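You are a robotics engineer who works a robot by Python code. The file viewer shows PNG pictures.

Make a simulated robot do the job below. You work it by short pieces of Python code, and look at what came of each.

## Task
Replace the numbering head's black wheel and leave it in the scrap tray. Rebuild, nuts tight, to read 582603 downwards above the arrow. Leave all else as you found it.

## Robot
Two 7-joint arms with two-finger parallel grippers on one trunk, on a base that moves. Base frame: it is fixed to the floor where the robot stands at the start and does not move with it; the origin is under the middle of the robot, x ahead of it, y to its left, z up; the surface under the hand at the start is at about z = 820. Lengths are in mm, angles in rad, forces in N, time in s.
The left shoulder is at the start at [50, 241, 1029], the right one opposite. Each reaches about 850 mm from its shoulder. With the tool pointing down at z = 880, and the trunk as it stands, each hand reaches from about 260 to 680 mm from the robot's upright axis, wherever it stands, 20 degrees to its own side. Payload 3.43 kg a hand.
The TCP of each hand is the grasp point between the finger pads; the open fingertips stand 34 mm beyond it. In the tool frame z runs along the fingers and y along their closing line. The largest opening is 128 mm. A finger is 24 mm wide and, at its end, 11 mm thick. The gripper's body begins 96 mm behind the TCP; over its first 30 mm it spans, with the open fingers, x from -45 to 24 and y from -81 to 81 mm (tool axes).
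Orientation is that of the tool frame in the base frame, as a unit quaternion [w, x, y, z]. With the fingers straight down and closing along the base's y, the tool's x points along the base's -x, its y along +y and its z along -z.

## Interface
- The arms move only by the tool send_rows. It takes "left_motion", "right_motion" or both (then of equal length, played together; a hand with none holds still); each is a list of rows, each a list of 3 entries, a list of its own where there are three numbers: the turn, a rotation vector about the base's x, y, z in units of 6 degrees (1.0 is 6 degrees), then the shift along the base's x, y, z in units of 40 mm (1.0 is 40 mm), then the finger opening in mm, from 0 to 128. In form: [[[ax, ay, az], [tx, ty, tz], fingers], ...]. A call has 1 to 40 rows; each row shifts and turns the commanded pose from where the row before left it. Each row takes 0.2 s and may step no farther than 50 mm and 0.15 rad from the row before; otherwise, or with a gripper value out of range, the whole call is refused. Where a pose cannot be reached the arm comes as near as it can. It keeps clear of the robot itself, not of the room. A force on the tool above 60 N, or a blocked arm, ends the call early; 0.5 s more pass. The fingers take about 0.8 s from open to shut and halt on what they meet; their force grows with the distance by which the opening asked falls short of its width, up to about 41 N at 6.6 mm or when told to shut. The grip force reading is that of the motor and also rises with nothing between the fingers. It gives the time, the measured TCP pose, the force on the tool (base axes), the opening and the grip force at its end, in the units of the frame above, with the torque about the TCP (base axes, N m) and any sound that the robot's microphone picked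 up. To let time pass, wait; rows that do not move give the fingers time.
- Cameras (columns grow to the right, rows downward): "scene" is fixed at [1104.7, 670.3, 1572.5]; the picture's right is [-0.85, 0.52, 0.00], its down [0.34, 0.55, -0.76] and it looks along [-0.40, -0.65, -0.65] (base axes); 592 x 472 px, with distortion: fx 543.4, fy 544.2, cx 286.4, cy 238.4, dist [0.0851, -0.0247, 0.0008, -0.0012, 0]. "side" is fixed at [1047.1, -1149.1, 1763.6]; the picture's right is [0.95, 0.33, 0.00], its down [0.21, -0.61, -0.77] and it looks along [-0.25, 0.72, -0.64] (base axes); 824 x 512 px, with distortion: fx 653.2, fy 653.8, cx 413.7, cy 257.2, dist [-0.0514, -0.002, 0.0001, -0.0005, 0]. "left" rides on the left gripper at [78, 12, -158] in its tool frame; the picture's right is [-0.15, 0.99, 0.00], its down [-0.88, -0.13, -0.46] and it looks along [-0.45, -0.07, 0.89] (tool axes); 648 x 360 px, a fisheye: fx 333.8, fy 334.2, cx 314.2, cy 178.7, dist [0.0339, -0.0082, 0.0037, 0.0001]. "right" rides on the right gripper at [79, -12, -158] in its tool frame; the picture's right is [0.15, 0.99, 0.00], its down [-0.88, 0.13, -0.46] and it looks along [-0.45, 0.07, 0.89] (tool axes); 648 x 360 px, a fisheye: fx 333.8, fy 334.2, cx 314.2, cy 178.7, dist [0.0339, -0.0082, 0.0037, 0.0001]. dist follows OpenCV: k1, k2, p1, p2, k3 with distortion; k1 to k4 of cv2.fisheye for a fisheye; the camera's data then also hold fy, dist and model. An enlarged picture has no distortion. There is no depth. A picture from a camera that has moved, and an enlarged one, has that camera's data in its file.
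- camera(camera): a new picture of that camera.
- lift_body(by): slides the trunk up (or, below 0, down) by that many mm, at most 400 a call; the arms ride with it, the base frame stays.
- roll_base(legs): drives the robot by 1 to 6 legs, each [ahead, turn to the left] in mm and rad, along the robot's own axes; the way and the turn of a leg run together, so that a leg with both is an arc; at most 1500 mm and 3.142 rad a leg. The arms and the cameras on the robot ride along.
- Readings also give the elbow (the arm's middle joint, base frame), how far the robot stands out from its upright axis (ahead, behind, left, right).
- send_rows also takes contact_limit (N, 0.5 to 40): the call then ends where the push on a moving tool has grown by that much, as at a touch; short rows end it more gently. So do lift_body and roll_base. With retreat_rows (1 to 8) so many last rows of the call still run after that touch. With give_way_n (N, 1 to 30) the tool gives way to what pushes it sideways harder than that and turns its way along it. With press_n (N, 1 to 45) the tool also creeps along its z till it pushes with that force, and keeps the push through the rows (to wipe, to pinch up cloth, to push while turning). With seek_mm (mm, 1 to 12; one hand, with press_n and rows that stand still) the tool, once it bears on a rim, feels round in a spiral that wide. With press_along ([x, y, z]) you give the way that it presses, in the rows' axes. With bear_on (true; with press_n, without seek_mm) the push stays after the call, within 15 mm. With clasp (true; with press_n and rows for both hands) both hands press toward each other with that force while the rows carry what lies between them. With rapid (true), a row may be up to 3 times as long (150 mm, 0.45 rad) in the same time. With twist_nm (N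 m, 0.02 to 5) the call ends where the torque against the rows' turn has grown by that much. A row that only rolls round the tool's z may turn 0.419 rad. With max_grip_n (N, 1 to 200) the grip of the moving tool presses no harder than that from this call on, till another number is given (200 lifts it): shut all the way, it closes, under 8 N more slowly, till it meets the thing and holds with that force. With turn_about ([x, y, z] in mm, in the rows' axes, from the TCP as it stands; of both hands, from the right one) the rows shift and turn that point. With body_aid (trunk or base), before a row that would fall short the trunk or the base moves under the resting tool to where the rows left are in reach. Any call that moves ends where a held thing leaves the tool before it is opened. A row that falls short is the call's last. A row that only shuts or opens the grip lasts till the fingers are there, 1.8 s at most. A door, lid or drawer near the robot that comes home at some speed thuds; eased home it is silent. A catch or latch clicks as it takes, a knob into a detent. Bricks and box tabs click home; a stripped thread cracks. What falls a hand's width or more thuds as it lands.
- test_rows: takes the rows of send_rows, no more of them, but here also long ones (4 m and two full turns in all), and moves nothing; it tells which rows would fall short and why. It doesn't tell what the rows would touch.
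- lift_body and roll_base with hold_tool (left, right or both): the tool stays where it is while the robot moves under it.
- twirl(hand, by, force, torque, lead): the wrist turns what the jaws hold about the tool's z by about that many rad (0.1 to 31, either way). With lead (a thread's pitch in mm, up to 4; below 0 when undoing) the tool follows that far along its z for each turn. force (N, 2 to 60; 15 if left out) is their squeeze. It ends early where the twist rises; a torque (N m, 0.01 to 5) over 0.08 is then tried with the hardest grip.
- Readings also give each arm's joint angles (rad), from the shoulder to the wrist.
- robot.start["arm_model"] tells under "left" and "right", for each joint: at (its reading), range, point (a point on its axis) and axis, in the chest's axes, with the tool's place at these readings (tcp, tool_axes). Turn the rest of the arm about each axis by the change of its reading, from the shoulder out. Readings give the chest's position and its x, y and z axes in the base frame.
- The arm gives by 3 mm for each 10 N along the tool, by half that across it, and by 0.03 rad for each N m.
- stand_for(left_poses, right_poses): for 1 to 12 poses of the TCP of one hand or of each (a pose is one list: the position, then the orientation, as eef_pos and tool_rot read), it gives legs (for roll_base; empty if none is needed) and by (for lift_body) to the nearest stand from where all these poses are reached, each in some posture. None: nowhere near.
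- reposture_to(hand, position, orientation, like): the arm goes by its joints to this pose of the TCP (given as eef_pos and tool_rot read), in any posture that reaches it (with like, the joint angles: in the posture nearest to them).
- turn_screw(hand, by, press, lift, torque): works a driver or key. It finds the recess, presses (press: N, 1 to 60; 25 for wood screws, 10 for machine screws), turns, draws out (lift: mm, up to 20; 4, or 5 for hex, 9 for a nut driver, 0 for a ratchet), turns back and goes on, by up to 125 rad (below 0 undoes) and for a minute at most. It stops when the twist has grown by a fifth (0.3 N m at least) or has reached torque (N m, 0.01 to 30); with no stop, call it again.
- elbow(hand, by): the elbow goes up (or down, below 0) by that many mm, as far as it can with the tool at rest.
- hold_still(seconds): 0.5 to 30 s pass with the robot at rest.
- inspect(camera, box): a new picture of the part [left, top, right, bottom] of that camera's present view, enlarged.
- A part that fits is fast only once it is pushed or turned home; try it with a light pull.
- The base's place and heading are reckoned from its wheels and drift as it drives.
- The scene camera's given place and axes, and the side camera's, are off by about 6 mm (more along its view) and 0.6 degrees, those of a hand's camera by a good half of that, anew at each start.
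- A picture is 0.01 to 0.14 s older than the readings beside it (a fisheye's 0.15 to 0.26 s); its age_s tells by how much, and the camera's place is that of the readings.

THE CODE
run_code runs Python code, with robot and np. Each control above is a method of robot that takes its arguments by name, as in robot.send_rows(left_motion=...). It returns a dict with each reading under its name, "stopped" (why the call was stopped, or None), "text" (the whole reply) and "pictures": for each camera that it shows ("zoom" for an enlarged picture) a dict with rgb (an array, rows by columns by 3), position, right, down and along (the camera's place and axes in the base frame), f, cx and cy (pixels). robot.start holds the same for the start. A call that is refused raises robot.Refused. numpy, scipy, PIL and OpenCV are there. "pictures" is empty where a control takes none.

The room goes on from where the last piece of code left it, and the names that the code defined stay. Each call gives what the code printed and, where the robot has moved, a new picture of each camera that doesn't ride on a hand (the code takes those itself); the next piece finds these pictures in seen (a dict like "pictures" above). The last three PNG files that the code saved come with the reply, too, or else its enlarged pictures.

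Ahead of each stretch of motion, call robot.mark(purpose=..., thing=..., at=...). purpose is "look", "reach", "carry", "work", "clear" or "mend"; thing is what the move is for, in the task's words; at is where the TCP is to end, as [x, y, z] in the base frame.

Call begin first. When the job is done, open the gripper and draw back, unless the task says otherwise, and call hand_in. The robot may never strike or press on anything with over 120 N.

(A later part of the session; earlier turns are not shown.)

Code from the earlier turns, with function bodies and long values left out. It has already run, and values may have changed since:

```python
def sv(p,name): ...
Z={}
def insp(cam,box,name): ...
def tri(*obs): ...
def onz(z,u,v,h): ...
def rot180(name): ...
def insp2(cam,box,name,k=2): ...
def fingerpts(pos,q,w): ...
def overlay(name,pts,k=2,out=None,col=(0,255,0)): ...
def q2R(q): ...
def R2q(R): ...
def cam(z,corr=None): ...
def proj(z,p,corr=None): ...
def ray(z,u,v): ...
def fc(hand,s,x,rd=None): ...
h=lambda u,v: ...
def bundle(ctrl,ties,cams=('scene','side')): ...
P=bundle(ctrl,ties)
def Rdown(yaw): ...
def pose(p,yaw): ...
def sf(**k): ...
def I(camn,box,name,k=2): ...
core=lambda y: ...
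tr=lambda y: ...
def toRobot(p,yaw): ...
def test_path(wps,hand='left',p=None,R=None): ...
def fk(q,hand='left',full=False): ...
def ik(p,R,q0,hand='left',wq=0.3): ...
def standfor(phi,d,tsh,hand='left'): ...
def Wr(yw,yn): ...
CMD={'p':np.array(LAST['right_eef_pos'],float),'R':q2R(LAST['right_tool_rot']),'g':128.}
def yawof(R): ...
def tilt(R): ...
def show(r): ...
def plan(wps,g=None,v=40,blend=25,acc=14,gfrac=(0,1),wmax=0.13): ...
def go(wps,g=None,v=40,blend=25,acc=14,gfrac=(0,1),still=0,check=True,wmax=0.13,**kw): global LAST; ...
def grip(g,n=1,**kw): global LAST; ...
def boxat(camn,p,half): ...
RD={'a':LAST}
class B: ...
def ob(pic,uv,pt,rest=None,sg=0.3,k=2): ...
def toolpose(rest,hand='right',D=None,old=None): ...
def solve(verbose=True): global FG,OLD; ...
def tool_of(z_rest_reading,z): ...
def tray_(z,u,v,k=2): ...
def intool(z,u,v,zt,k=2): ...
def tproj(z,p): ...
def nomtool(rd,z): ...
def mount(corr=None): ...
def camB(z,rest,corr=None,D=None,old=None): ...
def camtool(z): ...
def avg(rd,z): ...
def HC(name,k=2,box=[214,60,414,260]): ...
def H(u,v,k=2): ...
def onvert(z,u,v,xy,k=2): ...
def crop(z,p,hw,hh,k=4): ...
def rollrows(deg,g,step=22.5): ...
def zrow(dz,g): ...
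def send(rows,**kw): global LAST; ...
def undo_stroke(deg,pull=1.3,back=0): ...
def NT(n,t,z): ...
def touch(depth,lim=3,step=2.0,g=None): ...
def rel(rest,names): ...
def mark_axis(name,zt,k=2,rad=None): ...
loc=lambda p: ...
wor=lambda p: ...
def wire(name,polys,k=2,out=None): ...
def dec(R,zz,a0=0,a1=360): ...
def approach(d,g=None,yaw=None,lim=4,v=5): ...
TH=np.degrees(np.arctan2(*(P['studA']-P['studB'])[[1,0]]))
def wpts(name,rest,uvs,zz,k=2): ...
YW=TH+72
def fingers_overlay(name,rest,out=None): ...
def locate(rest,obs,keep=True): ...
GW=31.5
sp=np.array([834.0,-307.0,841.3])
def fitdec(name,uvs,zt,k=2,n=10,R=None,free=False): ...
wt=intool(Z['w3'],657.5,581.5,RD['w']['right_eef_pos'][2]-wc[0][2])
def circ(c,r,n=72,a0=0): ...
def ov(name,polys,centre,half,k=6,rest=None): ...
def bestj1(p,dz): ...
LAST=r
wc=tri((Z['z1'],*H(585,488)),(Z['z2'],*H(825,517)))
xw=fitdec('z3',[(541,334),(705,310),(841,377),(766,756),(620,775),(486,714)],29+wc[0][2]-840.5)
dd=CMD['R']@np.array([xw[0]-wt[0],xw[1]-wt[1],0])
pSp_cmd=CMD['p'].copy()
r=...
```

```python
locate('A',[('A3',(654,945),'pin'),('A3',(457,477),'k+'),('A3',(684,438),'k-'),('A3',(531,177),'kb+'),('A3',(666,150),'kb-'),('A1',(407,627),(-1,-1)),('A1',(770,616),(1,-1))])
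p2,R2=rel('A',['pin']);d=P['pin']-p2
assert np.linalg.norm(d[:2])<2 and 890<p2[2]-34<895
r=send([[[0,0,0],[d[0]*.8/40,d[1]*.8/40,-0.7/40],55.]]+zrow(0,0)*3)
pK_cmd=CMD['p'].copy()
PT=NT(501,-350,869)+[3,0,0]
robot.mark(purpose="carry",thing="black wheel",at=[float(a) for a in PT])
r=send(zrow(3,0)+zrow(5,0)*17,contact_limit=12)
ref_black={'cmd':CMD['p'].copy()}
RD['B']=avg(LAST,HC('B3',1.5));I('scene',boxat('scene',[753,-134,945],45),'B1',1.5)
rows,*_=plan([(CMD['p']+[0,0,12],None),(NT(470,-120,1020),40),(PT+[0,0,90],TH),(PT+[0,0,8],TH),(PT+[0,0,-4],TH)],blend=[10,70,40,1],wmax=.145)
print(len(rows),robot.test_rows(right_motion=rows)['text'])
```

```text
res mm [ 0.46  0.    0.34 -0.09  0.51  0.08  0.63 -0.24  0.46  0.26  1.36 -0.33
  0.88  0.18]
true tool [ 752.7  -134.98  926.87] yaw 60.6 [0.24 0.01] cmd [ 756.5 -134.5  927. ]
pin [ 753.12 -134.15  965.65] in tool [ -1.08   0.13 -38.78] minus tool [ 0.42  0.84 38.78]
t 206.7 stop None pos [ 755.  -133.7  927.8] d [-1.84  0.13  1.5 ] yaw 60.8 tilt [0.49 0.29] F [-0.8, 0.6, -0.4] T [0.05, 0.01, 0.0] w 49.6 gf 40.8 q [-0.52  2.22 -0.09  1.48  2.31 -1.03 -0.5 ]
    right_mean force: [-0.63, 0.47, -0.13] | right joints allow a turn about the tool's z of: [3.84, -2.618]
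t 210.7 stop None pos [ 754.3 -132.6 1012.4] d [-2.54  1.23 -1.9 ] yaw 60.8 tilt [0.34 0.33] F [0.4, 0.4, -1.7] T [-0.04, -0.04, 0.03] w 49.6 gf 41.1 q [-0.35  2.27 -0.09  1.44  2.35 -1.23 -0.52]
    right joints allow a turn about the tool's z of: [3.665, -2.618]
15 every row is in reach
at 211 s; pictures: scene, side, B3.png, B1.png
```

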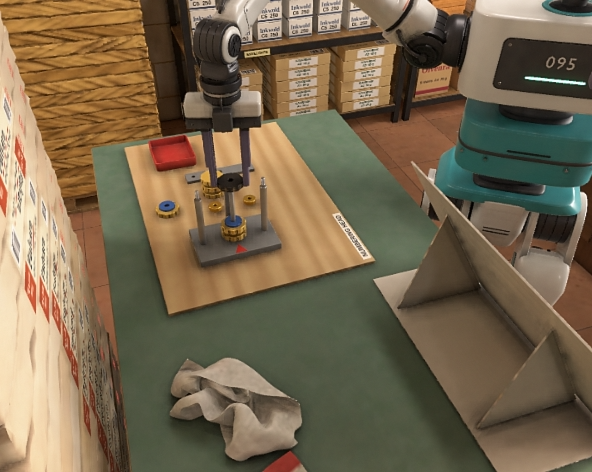

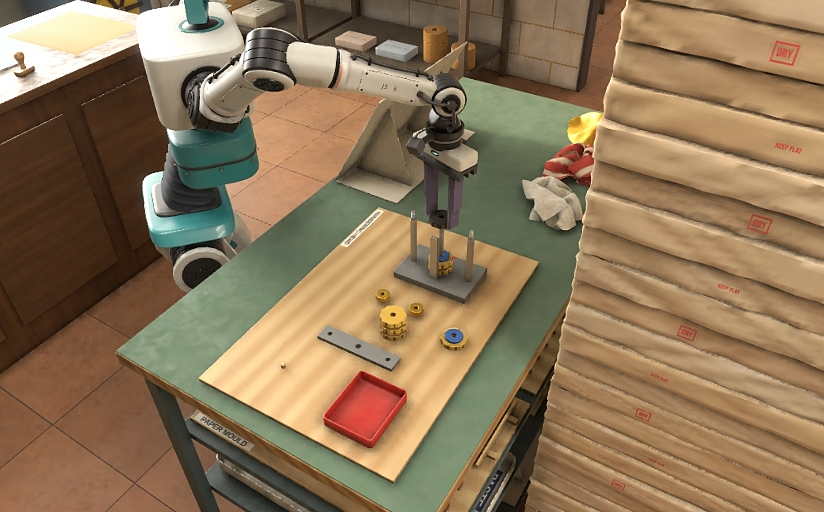

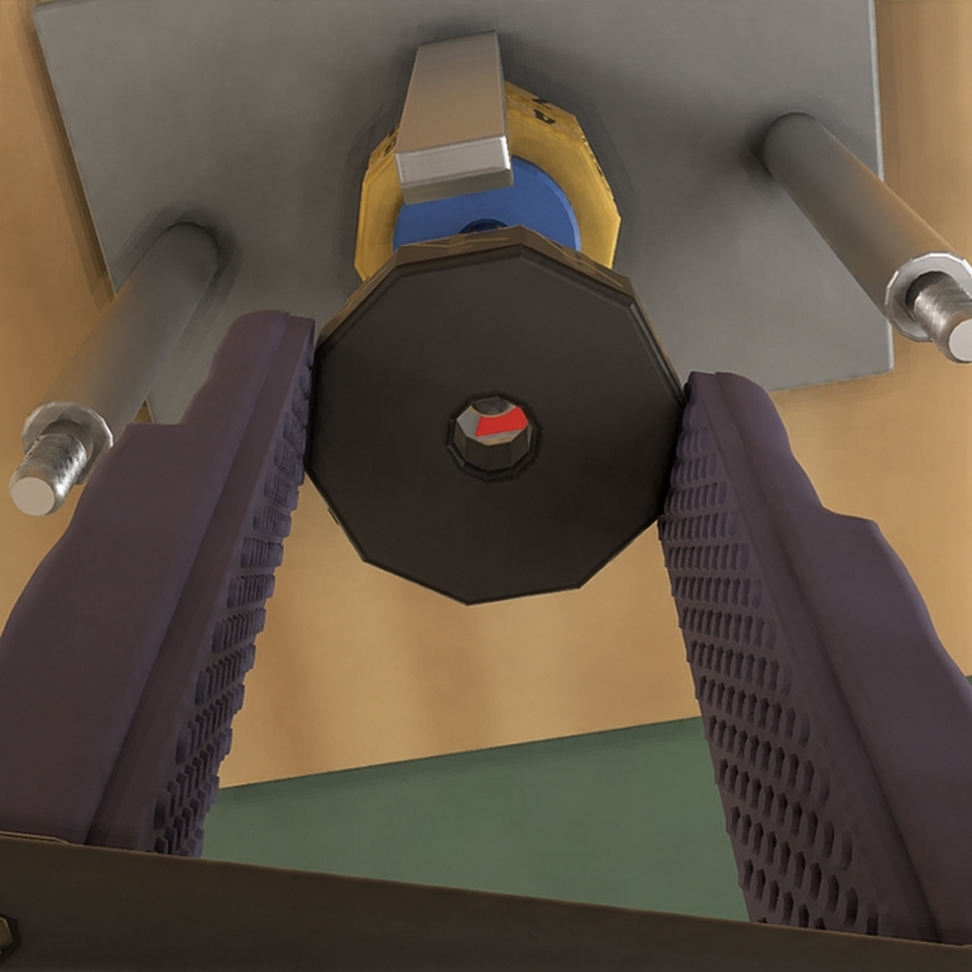

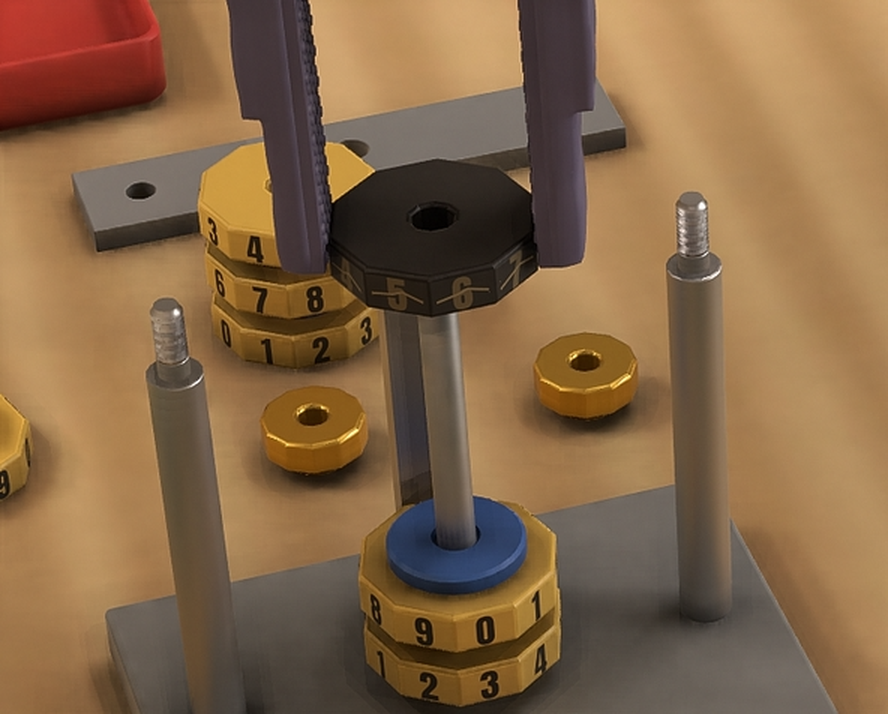

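```python
r=go([(CMD['p']+[0,0,12],None),(NT(470,-120,1020),40),(PT+[0,0,90],TH),(PT+[0,0,10],TH)],blend=[10,70,40],wmax=.145,v=36,acc=10)
r=touch(16,lim=3);print(r['right_elbow'])
HC('C3',1.5,box=[164,30,464,330]);I('side',boxat('side',PT-[0,0,20],55),'C2',1.5)
```

```text
t 214.3 stop None pos [ 738.9 -514.8  878.2] d [-3.35 -2.37 -0.8 ] yaw -10.9 tilt [ 0.08 -0.35] F [0.0, -0.4, -1.8] T [0.02, 0.0, 0.02] w 49.6 gf 40.7 q [ 0.16  1.77 -1.04  0.69  2.42 -1.23 -0.25]
    right joints allow a turn about the tool's z of: [3.316, -2.793]
t 215.9 stop stopped in row 6 (right hand): the force on the tool changed by as much as was asked; the commanded pose now lies on the row's line, as far along as the tool got pos [ 739.1 -513.2  871.5] d [-3.15 -0.77 -7.5 ] yaw -10.9 tilt [ 0.21 -0.25] F [-0.1, 0.2, -0.6] T [-0.01, 0.05, 0.02] w 49.6 gf 41.3 q [ 0.16  1.76 -1.04  0.69  2.42 -1.22 -0.25]
    right joints allow a turn about the tool's z of: [3.316, -2.793] | stopped in row 6 (right hand): the force on the tool changed by as much as was asked; the commanded pose now lies on the row's line, as far along as the tool got
[483.9, -380.9, 1198.2]
at 216 s; pictures: scene, side, C3.png, C2.png
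```

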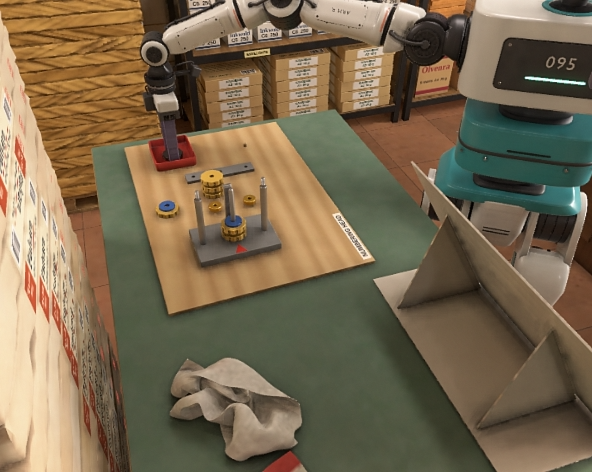

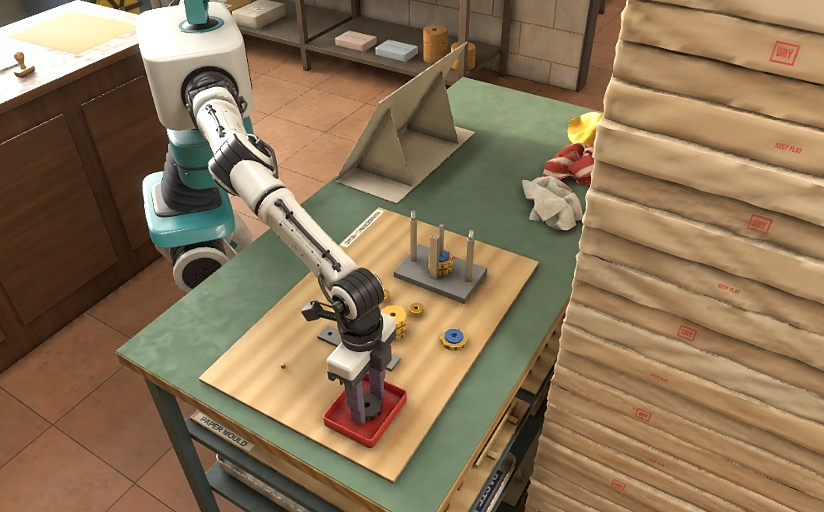

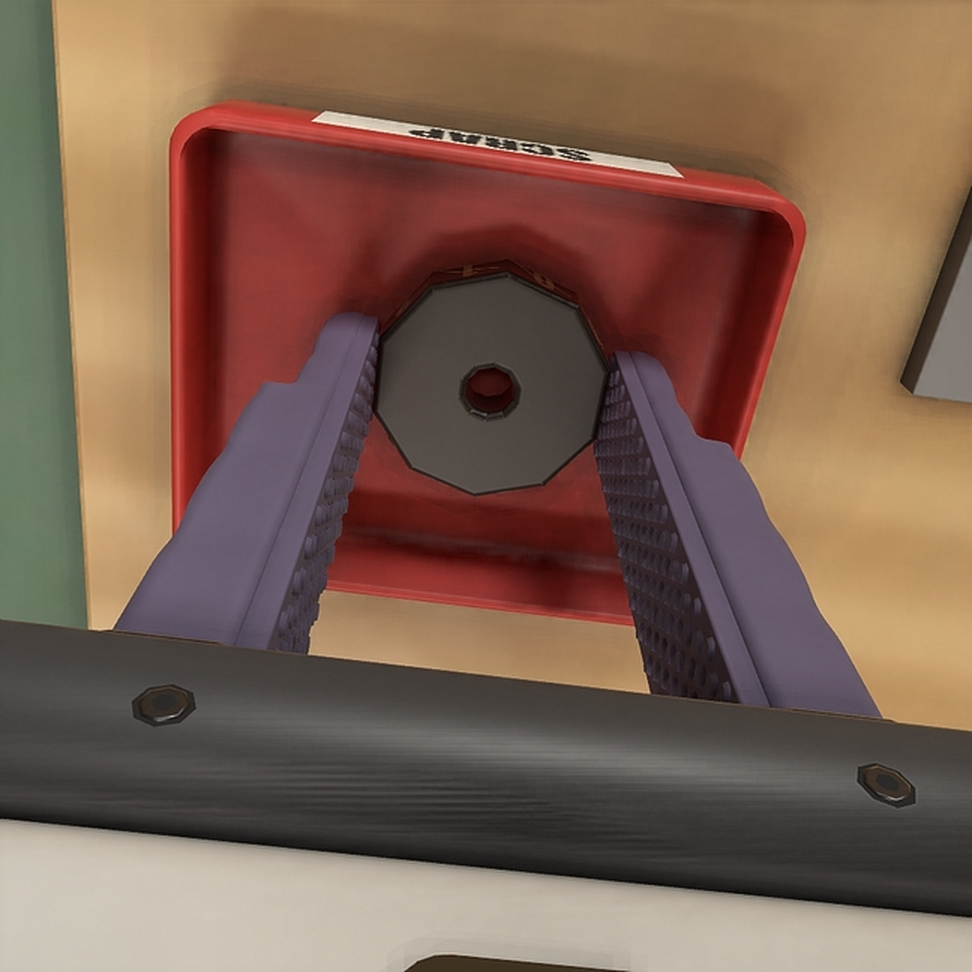

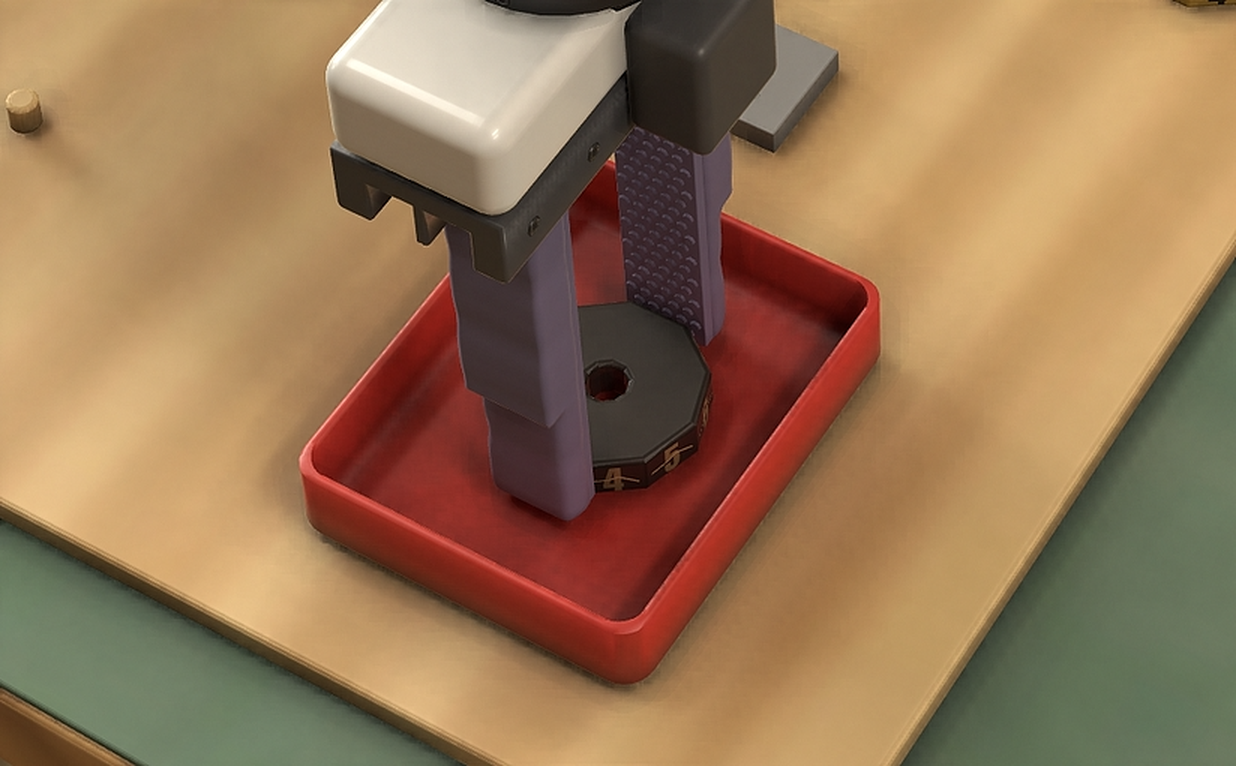

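```python
robot.mark(purpose="clear",thing="black wheel",at=[739,-513,920])
r=send(zrow(0,60))
robot.mark(purpose="reach",thing="new wheel",at=[834,-306.6,866.5])
r=go([(CMD['p']+[0,0,55],None),([837.5,-307.3,925],-12.3),([837.5,-307.3,868],-12.3)],blend=[25,28],v=32,acc=9,still=3)
RD['D']=avg(LAST,HC('D3'))
I('scene',boxat('scene',sp+[0,0,8],39),'D1',2);I('side',boxat('side',sp+[0,0,8],42),'D2',2)
```

```text
t 216.8 stop None pos [ 738.4 -511.4  871.8] d [-3.85  1.03  0.8 ] yaw -10.9 tilt [ 0.09 -0.24] F [-0.1, 0.6, -0.1] T [-0.02, 0.03, 0.03] w 59.7 gf 0.0 q [ 0.16  1.76 -1.05  0.7   2.42 -1.21 -0.25]
    right_mean force: [0.36, 0.12, -0.4] | right joints allow a turn about the tool's z of: [3.316, -2.793]
t 220.0 stop None pos [ 836.9 -306.8  870.5] d [-0.6  0.5  2.5] yaw -12.5 tilt [ 0.29 -0.49] F [1.1, -0.5, -0.2] T [0.0, -0.02, -0.01] w 59.7 gf 0.0 q [-1.    1.96  0.17  0.78  2.38 -1.18  0.21]
    right_mean force: [0.34, -0.02, 0.07] | right joints allow a turn about the tool's z of: [2.967, -3.316]
at 220 s; pictures: scene, side, D3.png, D1.png, D2.png
```

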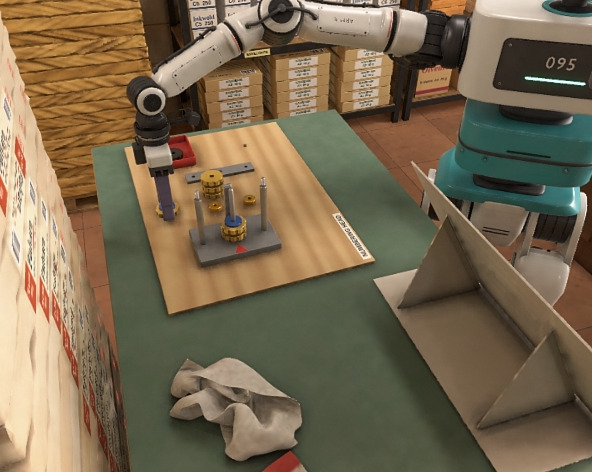

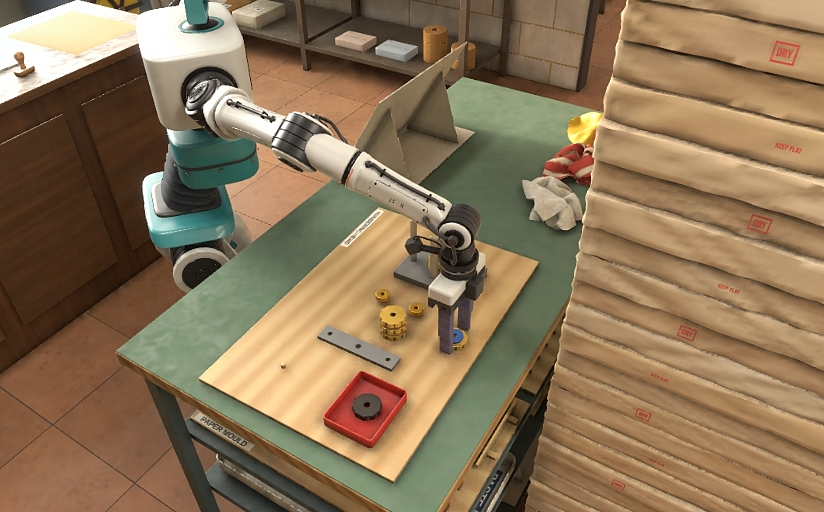

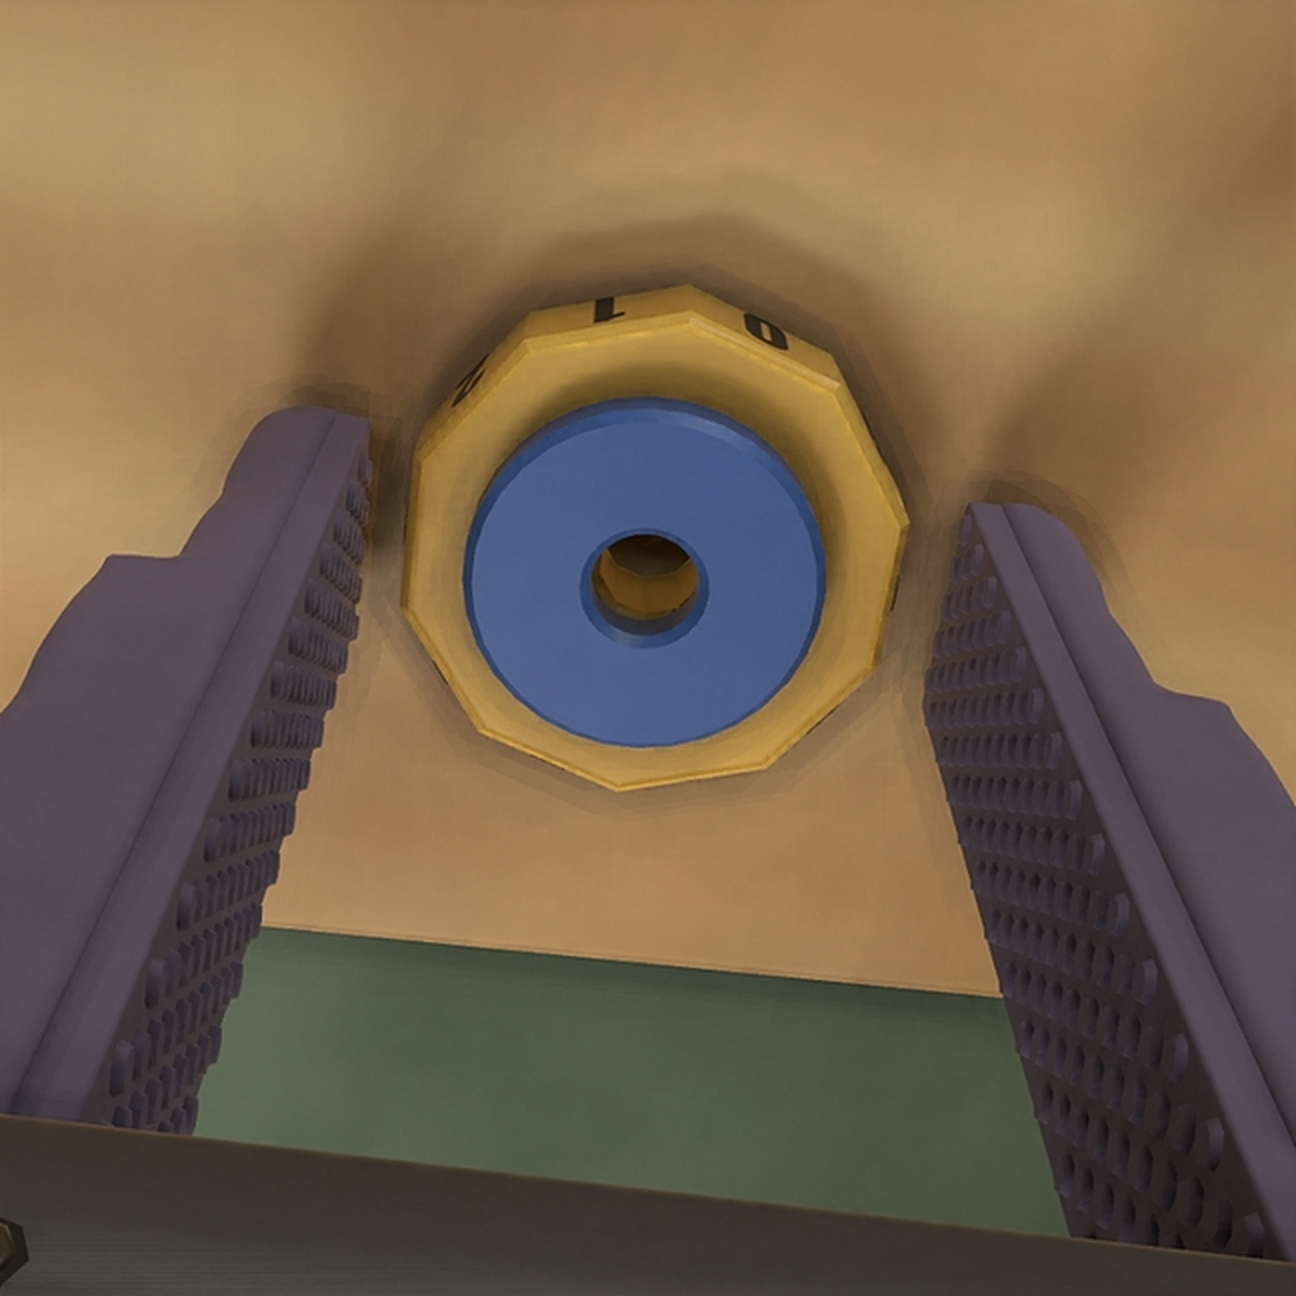

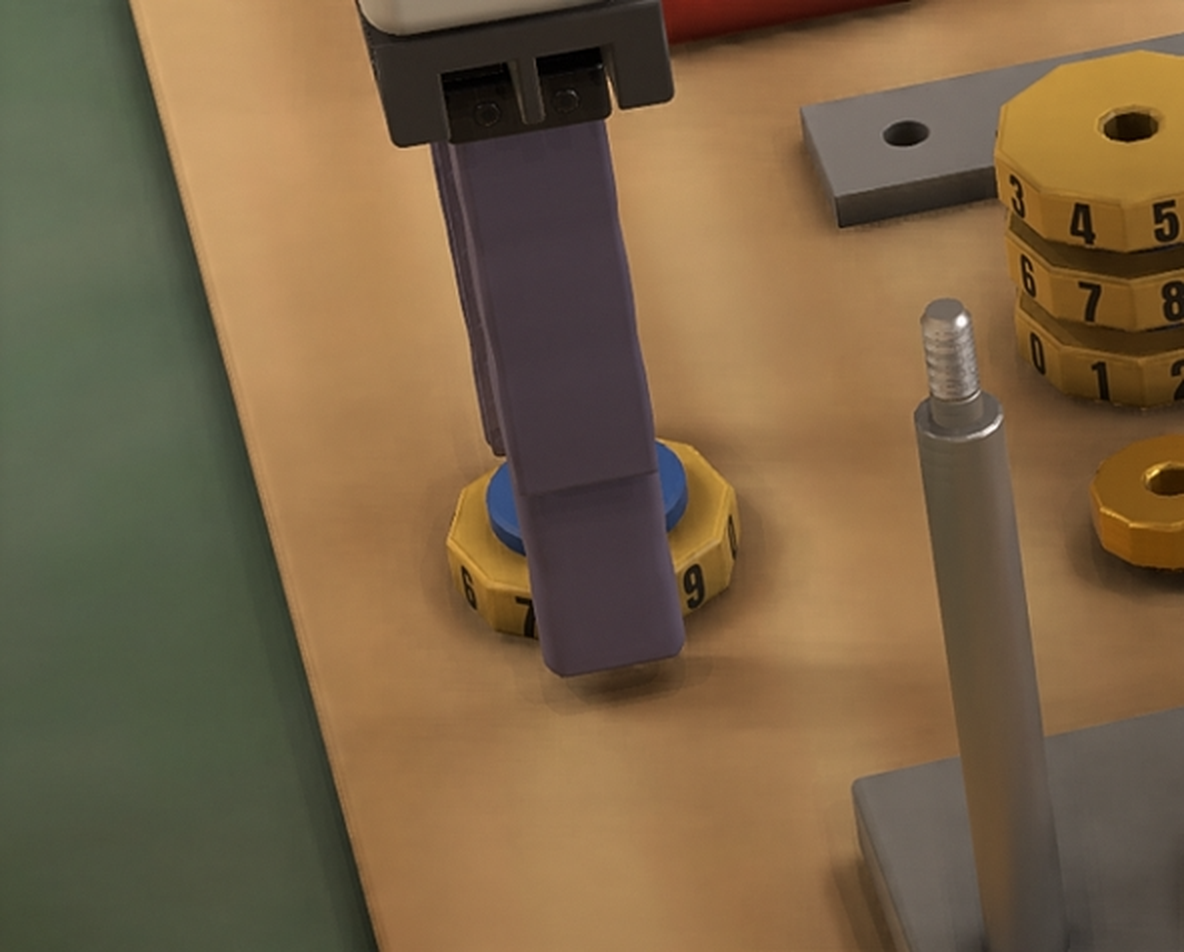

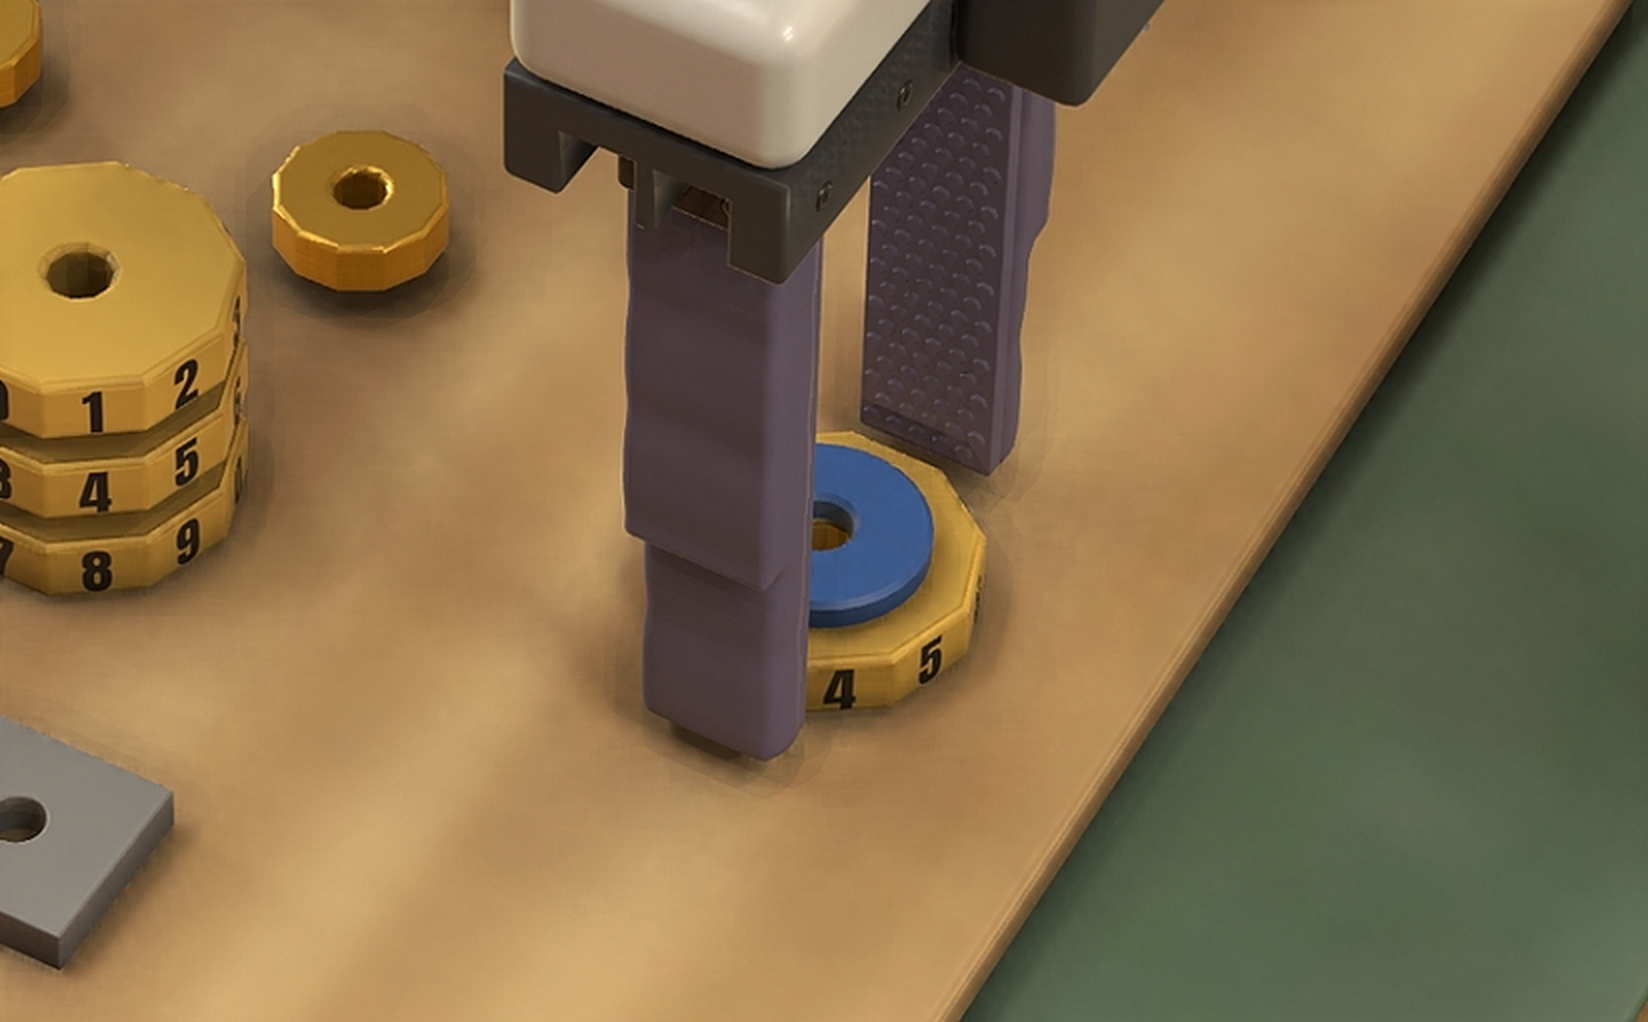

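```python
locate('D',[('D2',(861,423),(1,1)),('D2',(990,475),(1,-1)),('D2',(804,727),(-1,-1)),('D1',(500,457),(-1,-1))],keep=False)
p2,R2=rel('D',['spare'])
uv=[(524,337),(692,311),(836,379),(910,526),(877,668),(769,768),(619,793),(480,731),(402,605),(414,455)]
xw=fitdec('D3',uv,p2[2]-840.4);xf=fitdec('D3',uv,p2[2]-840.4,R=26.12,free=True)
for zt in(p2[2]-840.4,xf[4]): print('washer',intool(Z['D3'],645,588.5,zt-6.4),'wheel',intool(Z['D3'],*np.mean(uv,0),zt))
print(tri((Z['D1'],*H(588,487)),(Z['A2'],*H(614,388,1.5))))
```

```text
res mm [ 0.33  0.04 -0.32  0.14 -0.28 -0.35 -0.32  0.15]
true tool [ 835.74 -306.5   869.52] yaw -12.5 [ 0.23 -0.43] cmd [ 837.5 -307.3  868. ]
spare [ 833.88 -306.64  841.1 ] in tool [ 1.97 -0.7  28.41] minus tool [ -1.86  -0.14 -28.42]
centre [ 1.85 -0.64] vertex angle -0.22054881802231563 R 26.12659792688512 z 29.12296120084386 rms 0.17755832591085102
centre [ 1.87 -0.64] vertex angle -0.220548818020454 R 26.0 z 29.05503946792866 rms 0.17750446641604933
washer [ 1.68 -1.37 22.72] wheel [ 2.6  -0.76 29.12]
washer [ 1.71 -1.38 22.66] wheel [ 2.63 -0.76 29.06]
(array([ 833.47, -306.42,  846.72]), [0.26, 0.26])
at 220 s; pictures: none, as the robot has not moved
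```

```python
d=CMD['R']@np.array([1.5,-0.85,0]);d[2]=-3.3
r=send([[[0,0,0],[float(a) for a in d/2/40],54.]]*2+zrow(0,54)+zrow(0,0)*3,max_grip_n=30)
RD['E']=avg(LAST,HC('E3'))
robot.mark(purpose="carry",thing="new wheel",at=[753.1,-134.1,925.5])
r=go([(CMD['p']+[0,0,50],-12.3),(NT(500,-80,1012),40),([756.2,-134.6,1024],YW),([756.2,-134.6,1008],YW)],blend=[30,50,14],v=30,acc=7,wmax=.12,still=3)
RD['F']=avg(LAST,HC('F3'))
I('scene',boxat('scene',[753,-134,960],39),'F1',2);I('side',boxat('side',[753,-134,960],42),'F2',2)
```

```text
t 222.8 stop None pos [ 834.1 -308.5  866. ] d [-1.75 -0.69  1.3 ] yaw -12.4 tilt [ 0.18 -0.48] F [1.0, 0.1, 0.1] T [-0.03, 0.03, -0.02] w 49.7 gf 24.1 q [-0.99  1.95  0.17  0.79  2.38 -1.17  0.21]
    right_mean force: [0.12, -0.11, 0.05] | right joints allow a turn about the tool's z of: [2.967, -3.316]
t 226.9 stop None pos [ 755.5 -133.6 1009.6] d [-0.7  1.   1.6] yaw 60.9 tilt [0.4  0.23] F [0.5, -0.1, -1.5] T [-0.05, -0.01, -0.03] w 49.7 gf 24.3 q [-0.36  2.1   0.1   1.45  2.12 -1.36 -0.41]
    right_mean force: [-0.09, 0.04, -2.04] | right joints allow a turn about the tool's z of: [3.665, -2.618]
at 227 s; pictures: scene, side, F3.png, F1.png, F2.png
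```

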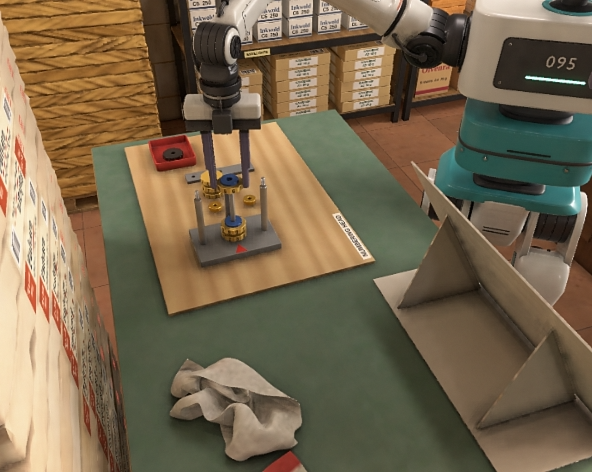

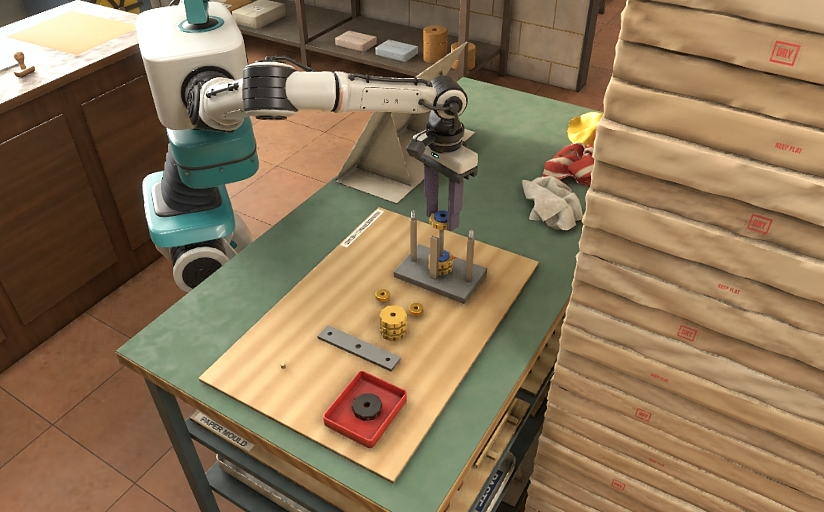

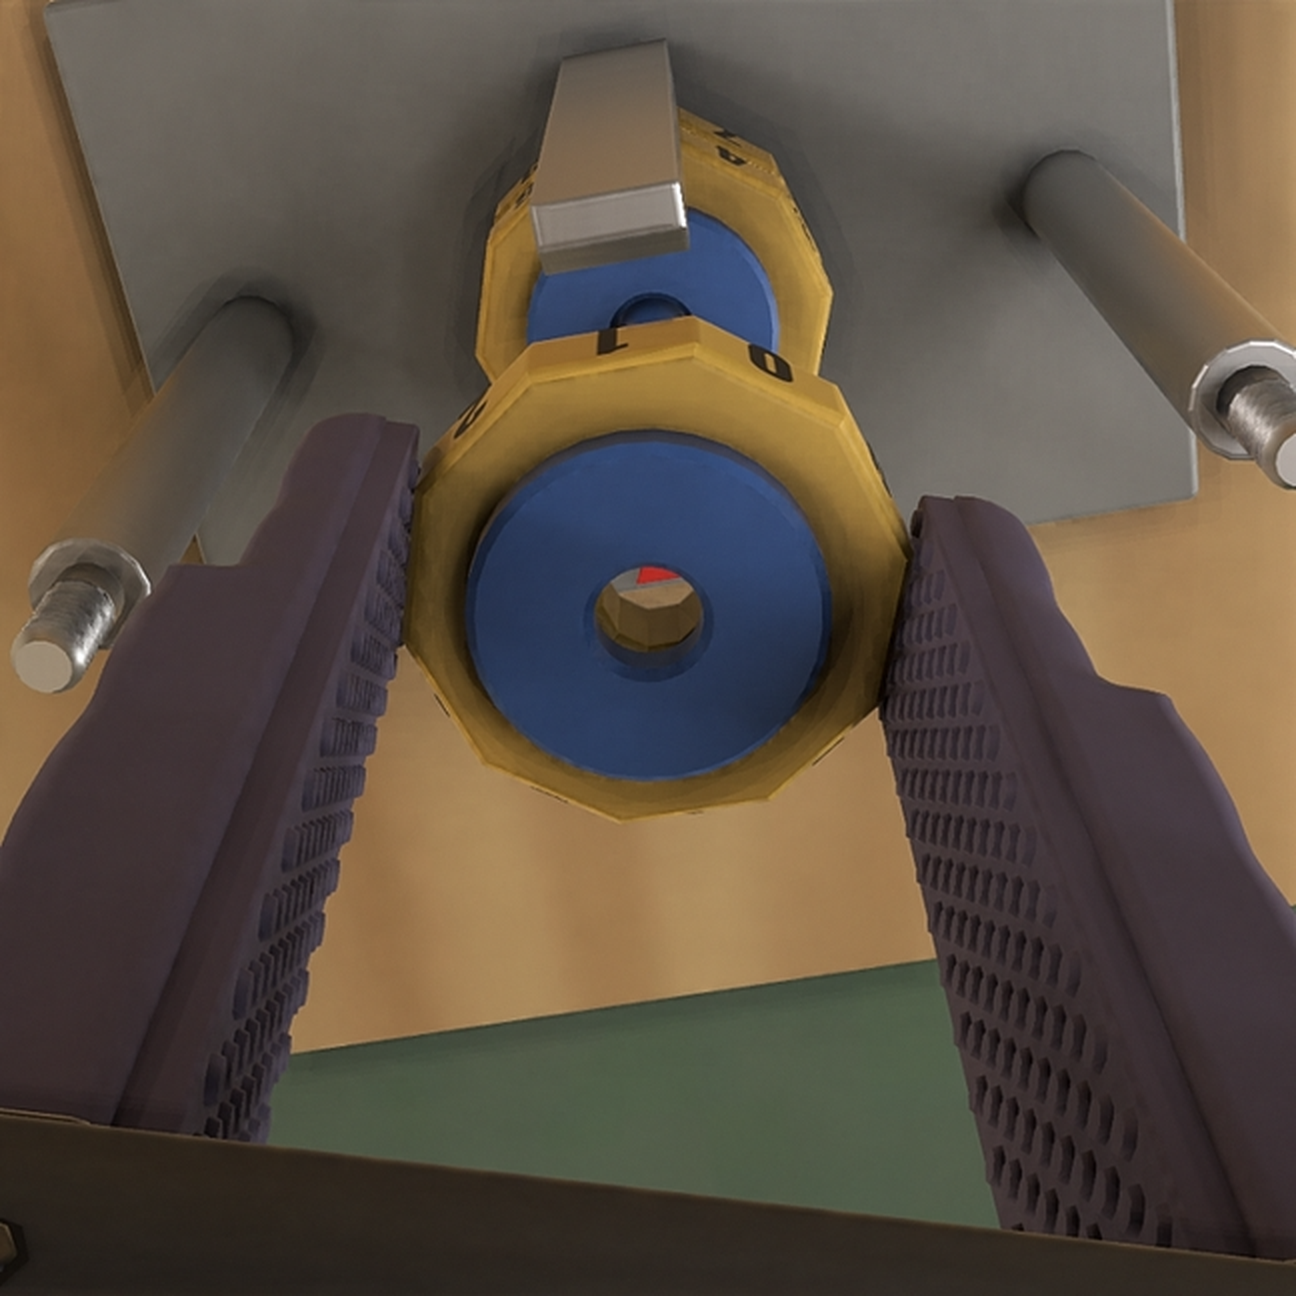

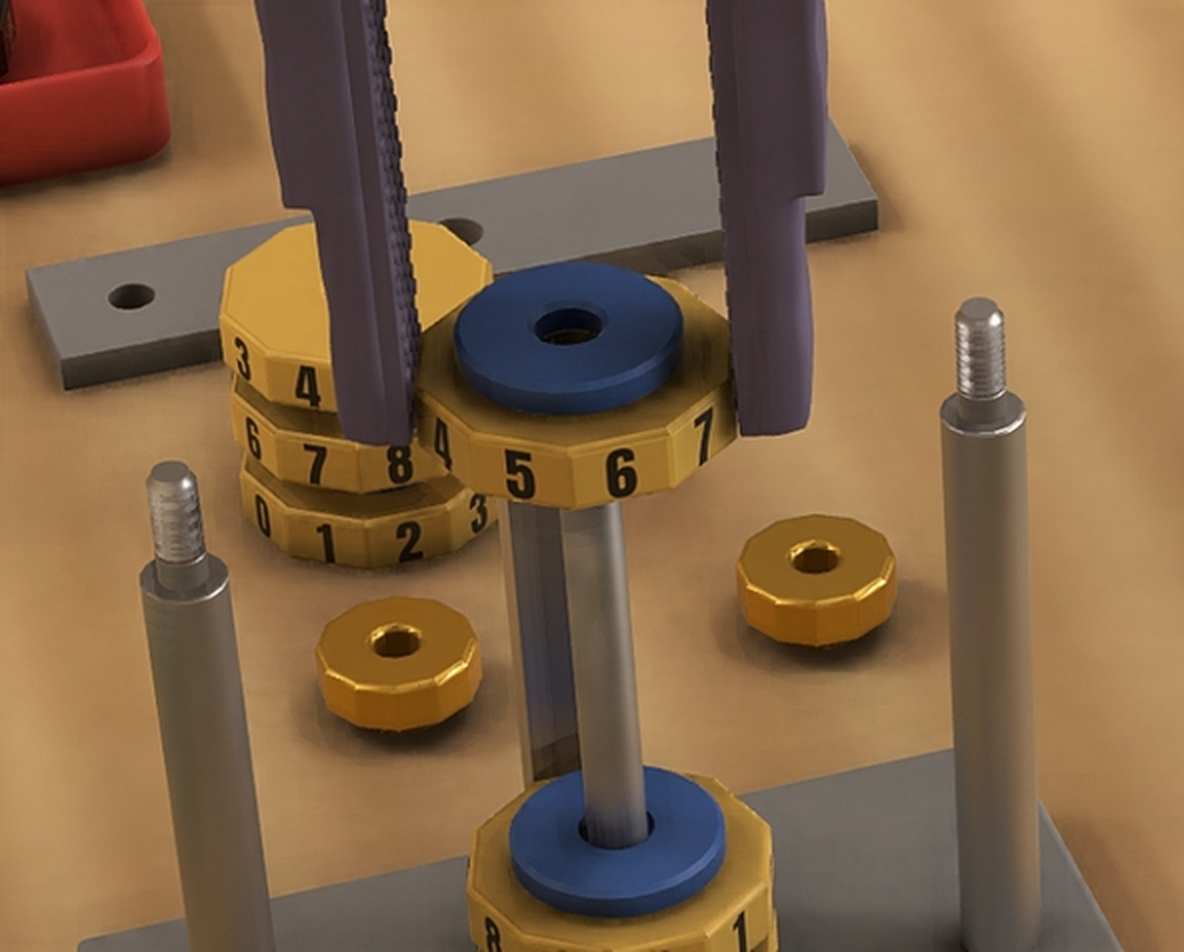

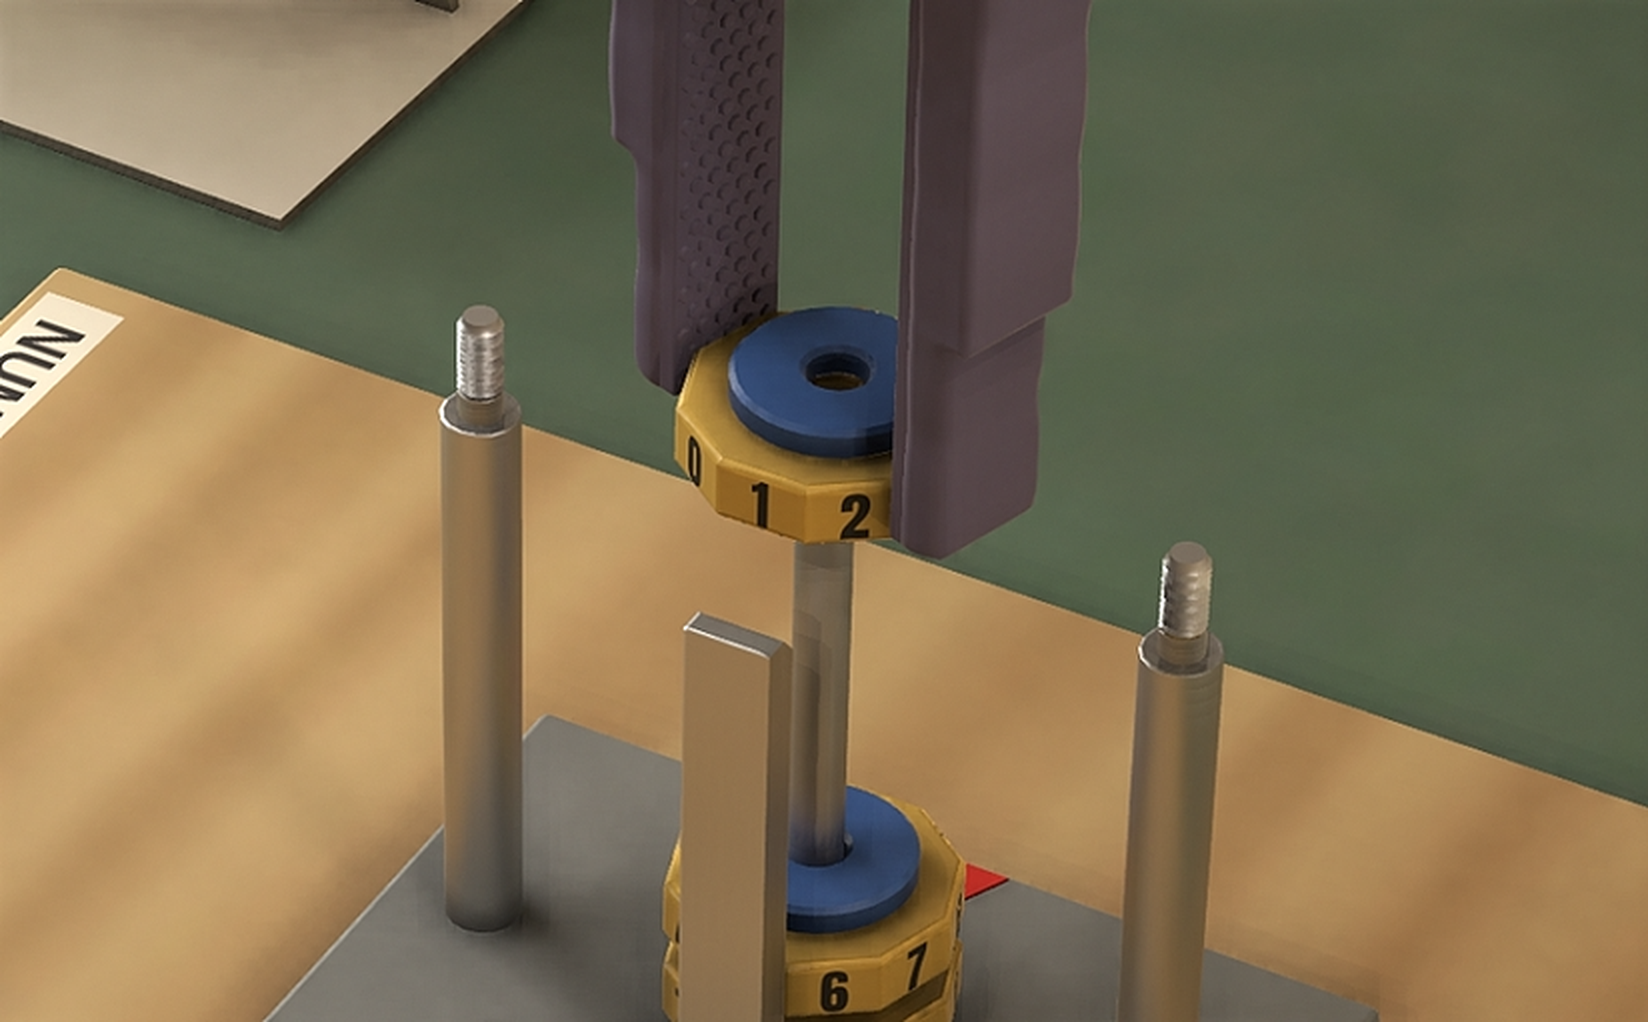

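```python
locate('F',[('F3',(42,666),'studA'),('F3',(531,206),'k+'),('F3',(679,181),'k-'),('F3',(562,58),'kb+'),('F3',(666,40),'kb-'),('F3',(1198,498),'b-+'),('F1',(410,445),(-1,-1)),('F1',(741,436),(1,-1)),('F2',(891,535),(-1,1))])
p2,R2=rel('F',['pin'])
uv=[(524,373),(696,346),(840,413),(911,560),(771,800),(620,824),(484,764),(404,644),(416,492)]
xf=fitdec('F3',uv,26,R=26.12,free=True)
xw=fitdec('F3',uv,25.6)
wheel=p2+R2@np.array([xw[0],xw[1],36.5]);print('wheel bottom centre',wheel,'pin-wheel',P['pin']-wheel)
wash=intool(Z['F3'],649,622,25.6-6.4);print('washer',wash,p2+R2@wash,tri((Z['F1'],*H(568,323)),(Z['F2'],*H(837,367))))
```

```text
res mm [ 0.04 -0.16 -0.11 -0.11  0.21 -0.08  0.32  0.12  0.06  0.25 -0.5  -0.44
  0.18 -0.1  -0.02  0.02  0.04  0.46]
true tool [ 753.9  -133.83 1009.19] yaw 60.9 [0.34 0.1 ] cmd [ 756.2 -134.6 1008. ]
pin [ 753.12 -134.15  965.65] in tool [ 0.85  0.34 43.54] minus tool [ -0.78  -0.31 -43.54]
centre [-1.05  0.02] vertex angle -0.4610513729434942 R 26.0 z 27.228370953621997 rms 0.20834501949613535
centre [-0.4  -0.08] vertex angle -0.461051366922014 R 25.89233359166115 z 25.6 rms 0.20654365457706325
wheel bottom centre [ 754.11 -133.3   972.69] pin-wheel [-0.99 -0.85 -7.04]
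washer [-0.33 -0.69 19.2 ] [ 754.63 -133.76  989.99] (array([ 754.51, -133.73,  989.78]), [0.15, 0.15])
at 227 s; pictures: none, as the robot has not moved
```

```python
rows=[[[0,0,0],[-0.55/40,-0.35/40,-1.5/40],0.]]*2+zrow(-2,0)*5+zrow(-3,0)*5
p0=CMD['p'].copy();r=send(rows+zrow(0,0)*2,contact_limit=6)
HC('G3',1.5);I('scene',boxat('scene',[753,-134,945],39),'G1',2)
```

```text
t 229.9 stop None pos [ 753.9 -135.   979.4] d [-1.2  0.3 -0.6] yaw 60.9 tilt [ 0.31 -0.08] F [3.6, 1.5, -1.1] T [0.02, -0.07, -0.02] w 49.7 gf 24.6 q [-0.39  2.06  0.09  1.48  2.08 -1.3  -0.39]
    right_mean force: [2.9, 0.82, -0.95] | right joints allow a turn about the tool's z of: [3.84, -2.618]
at 230 s; pictures: scene, side, G3.png, G1.png
```

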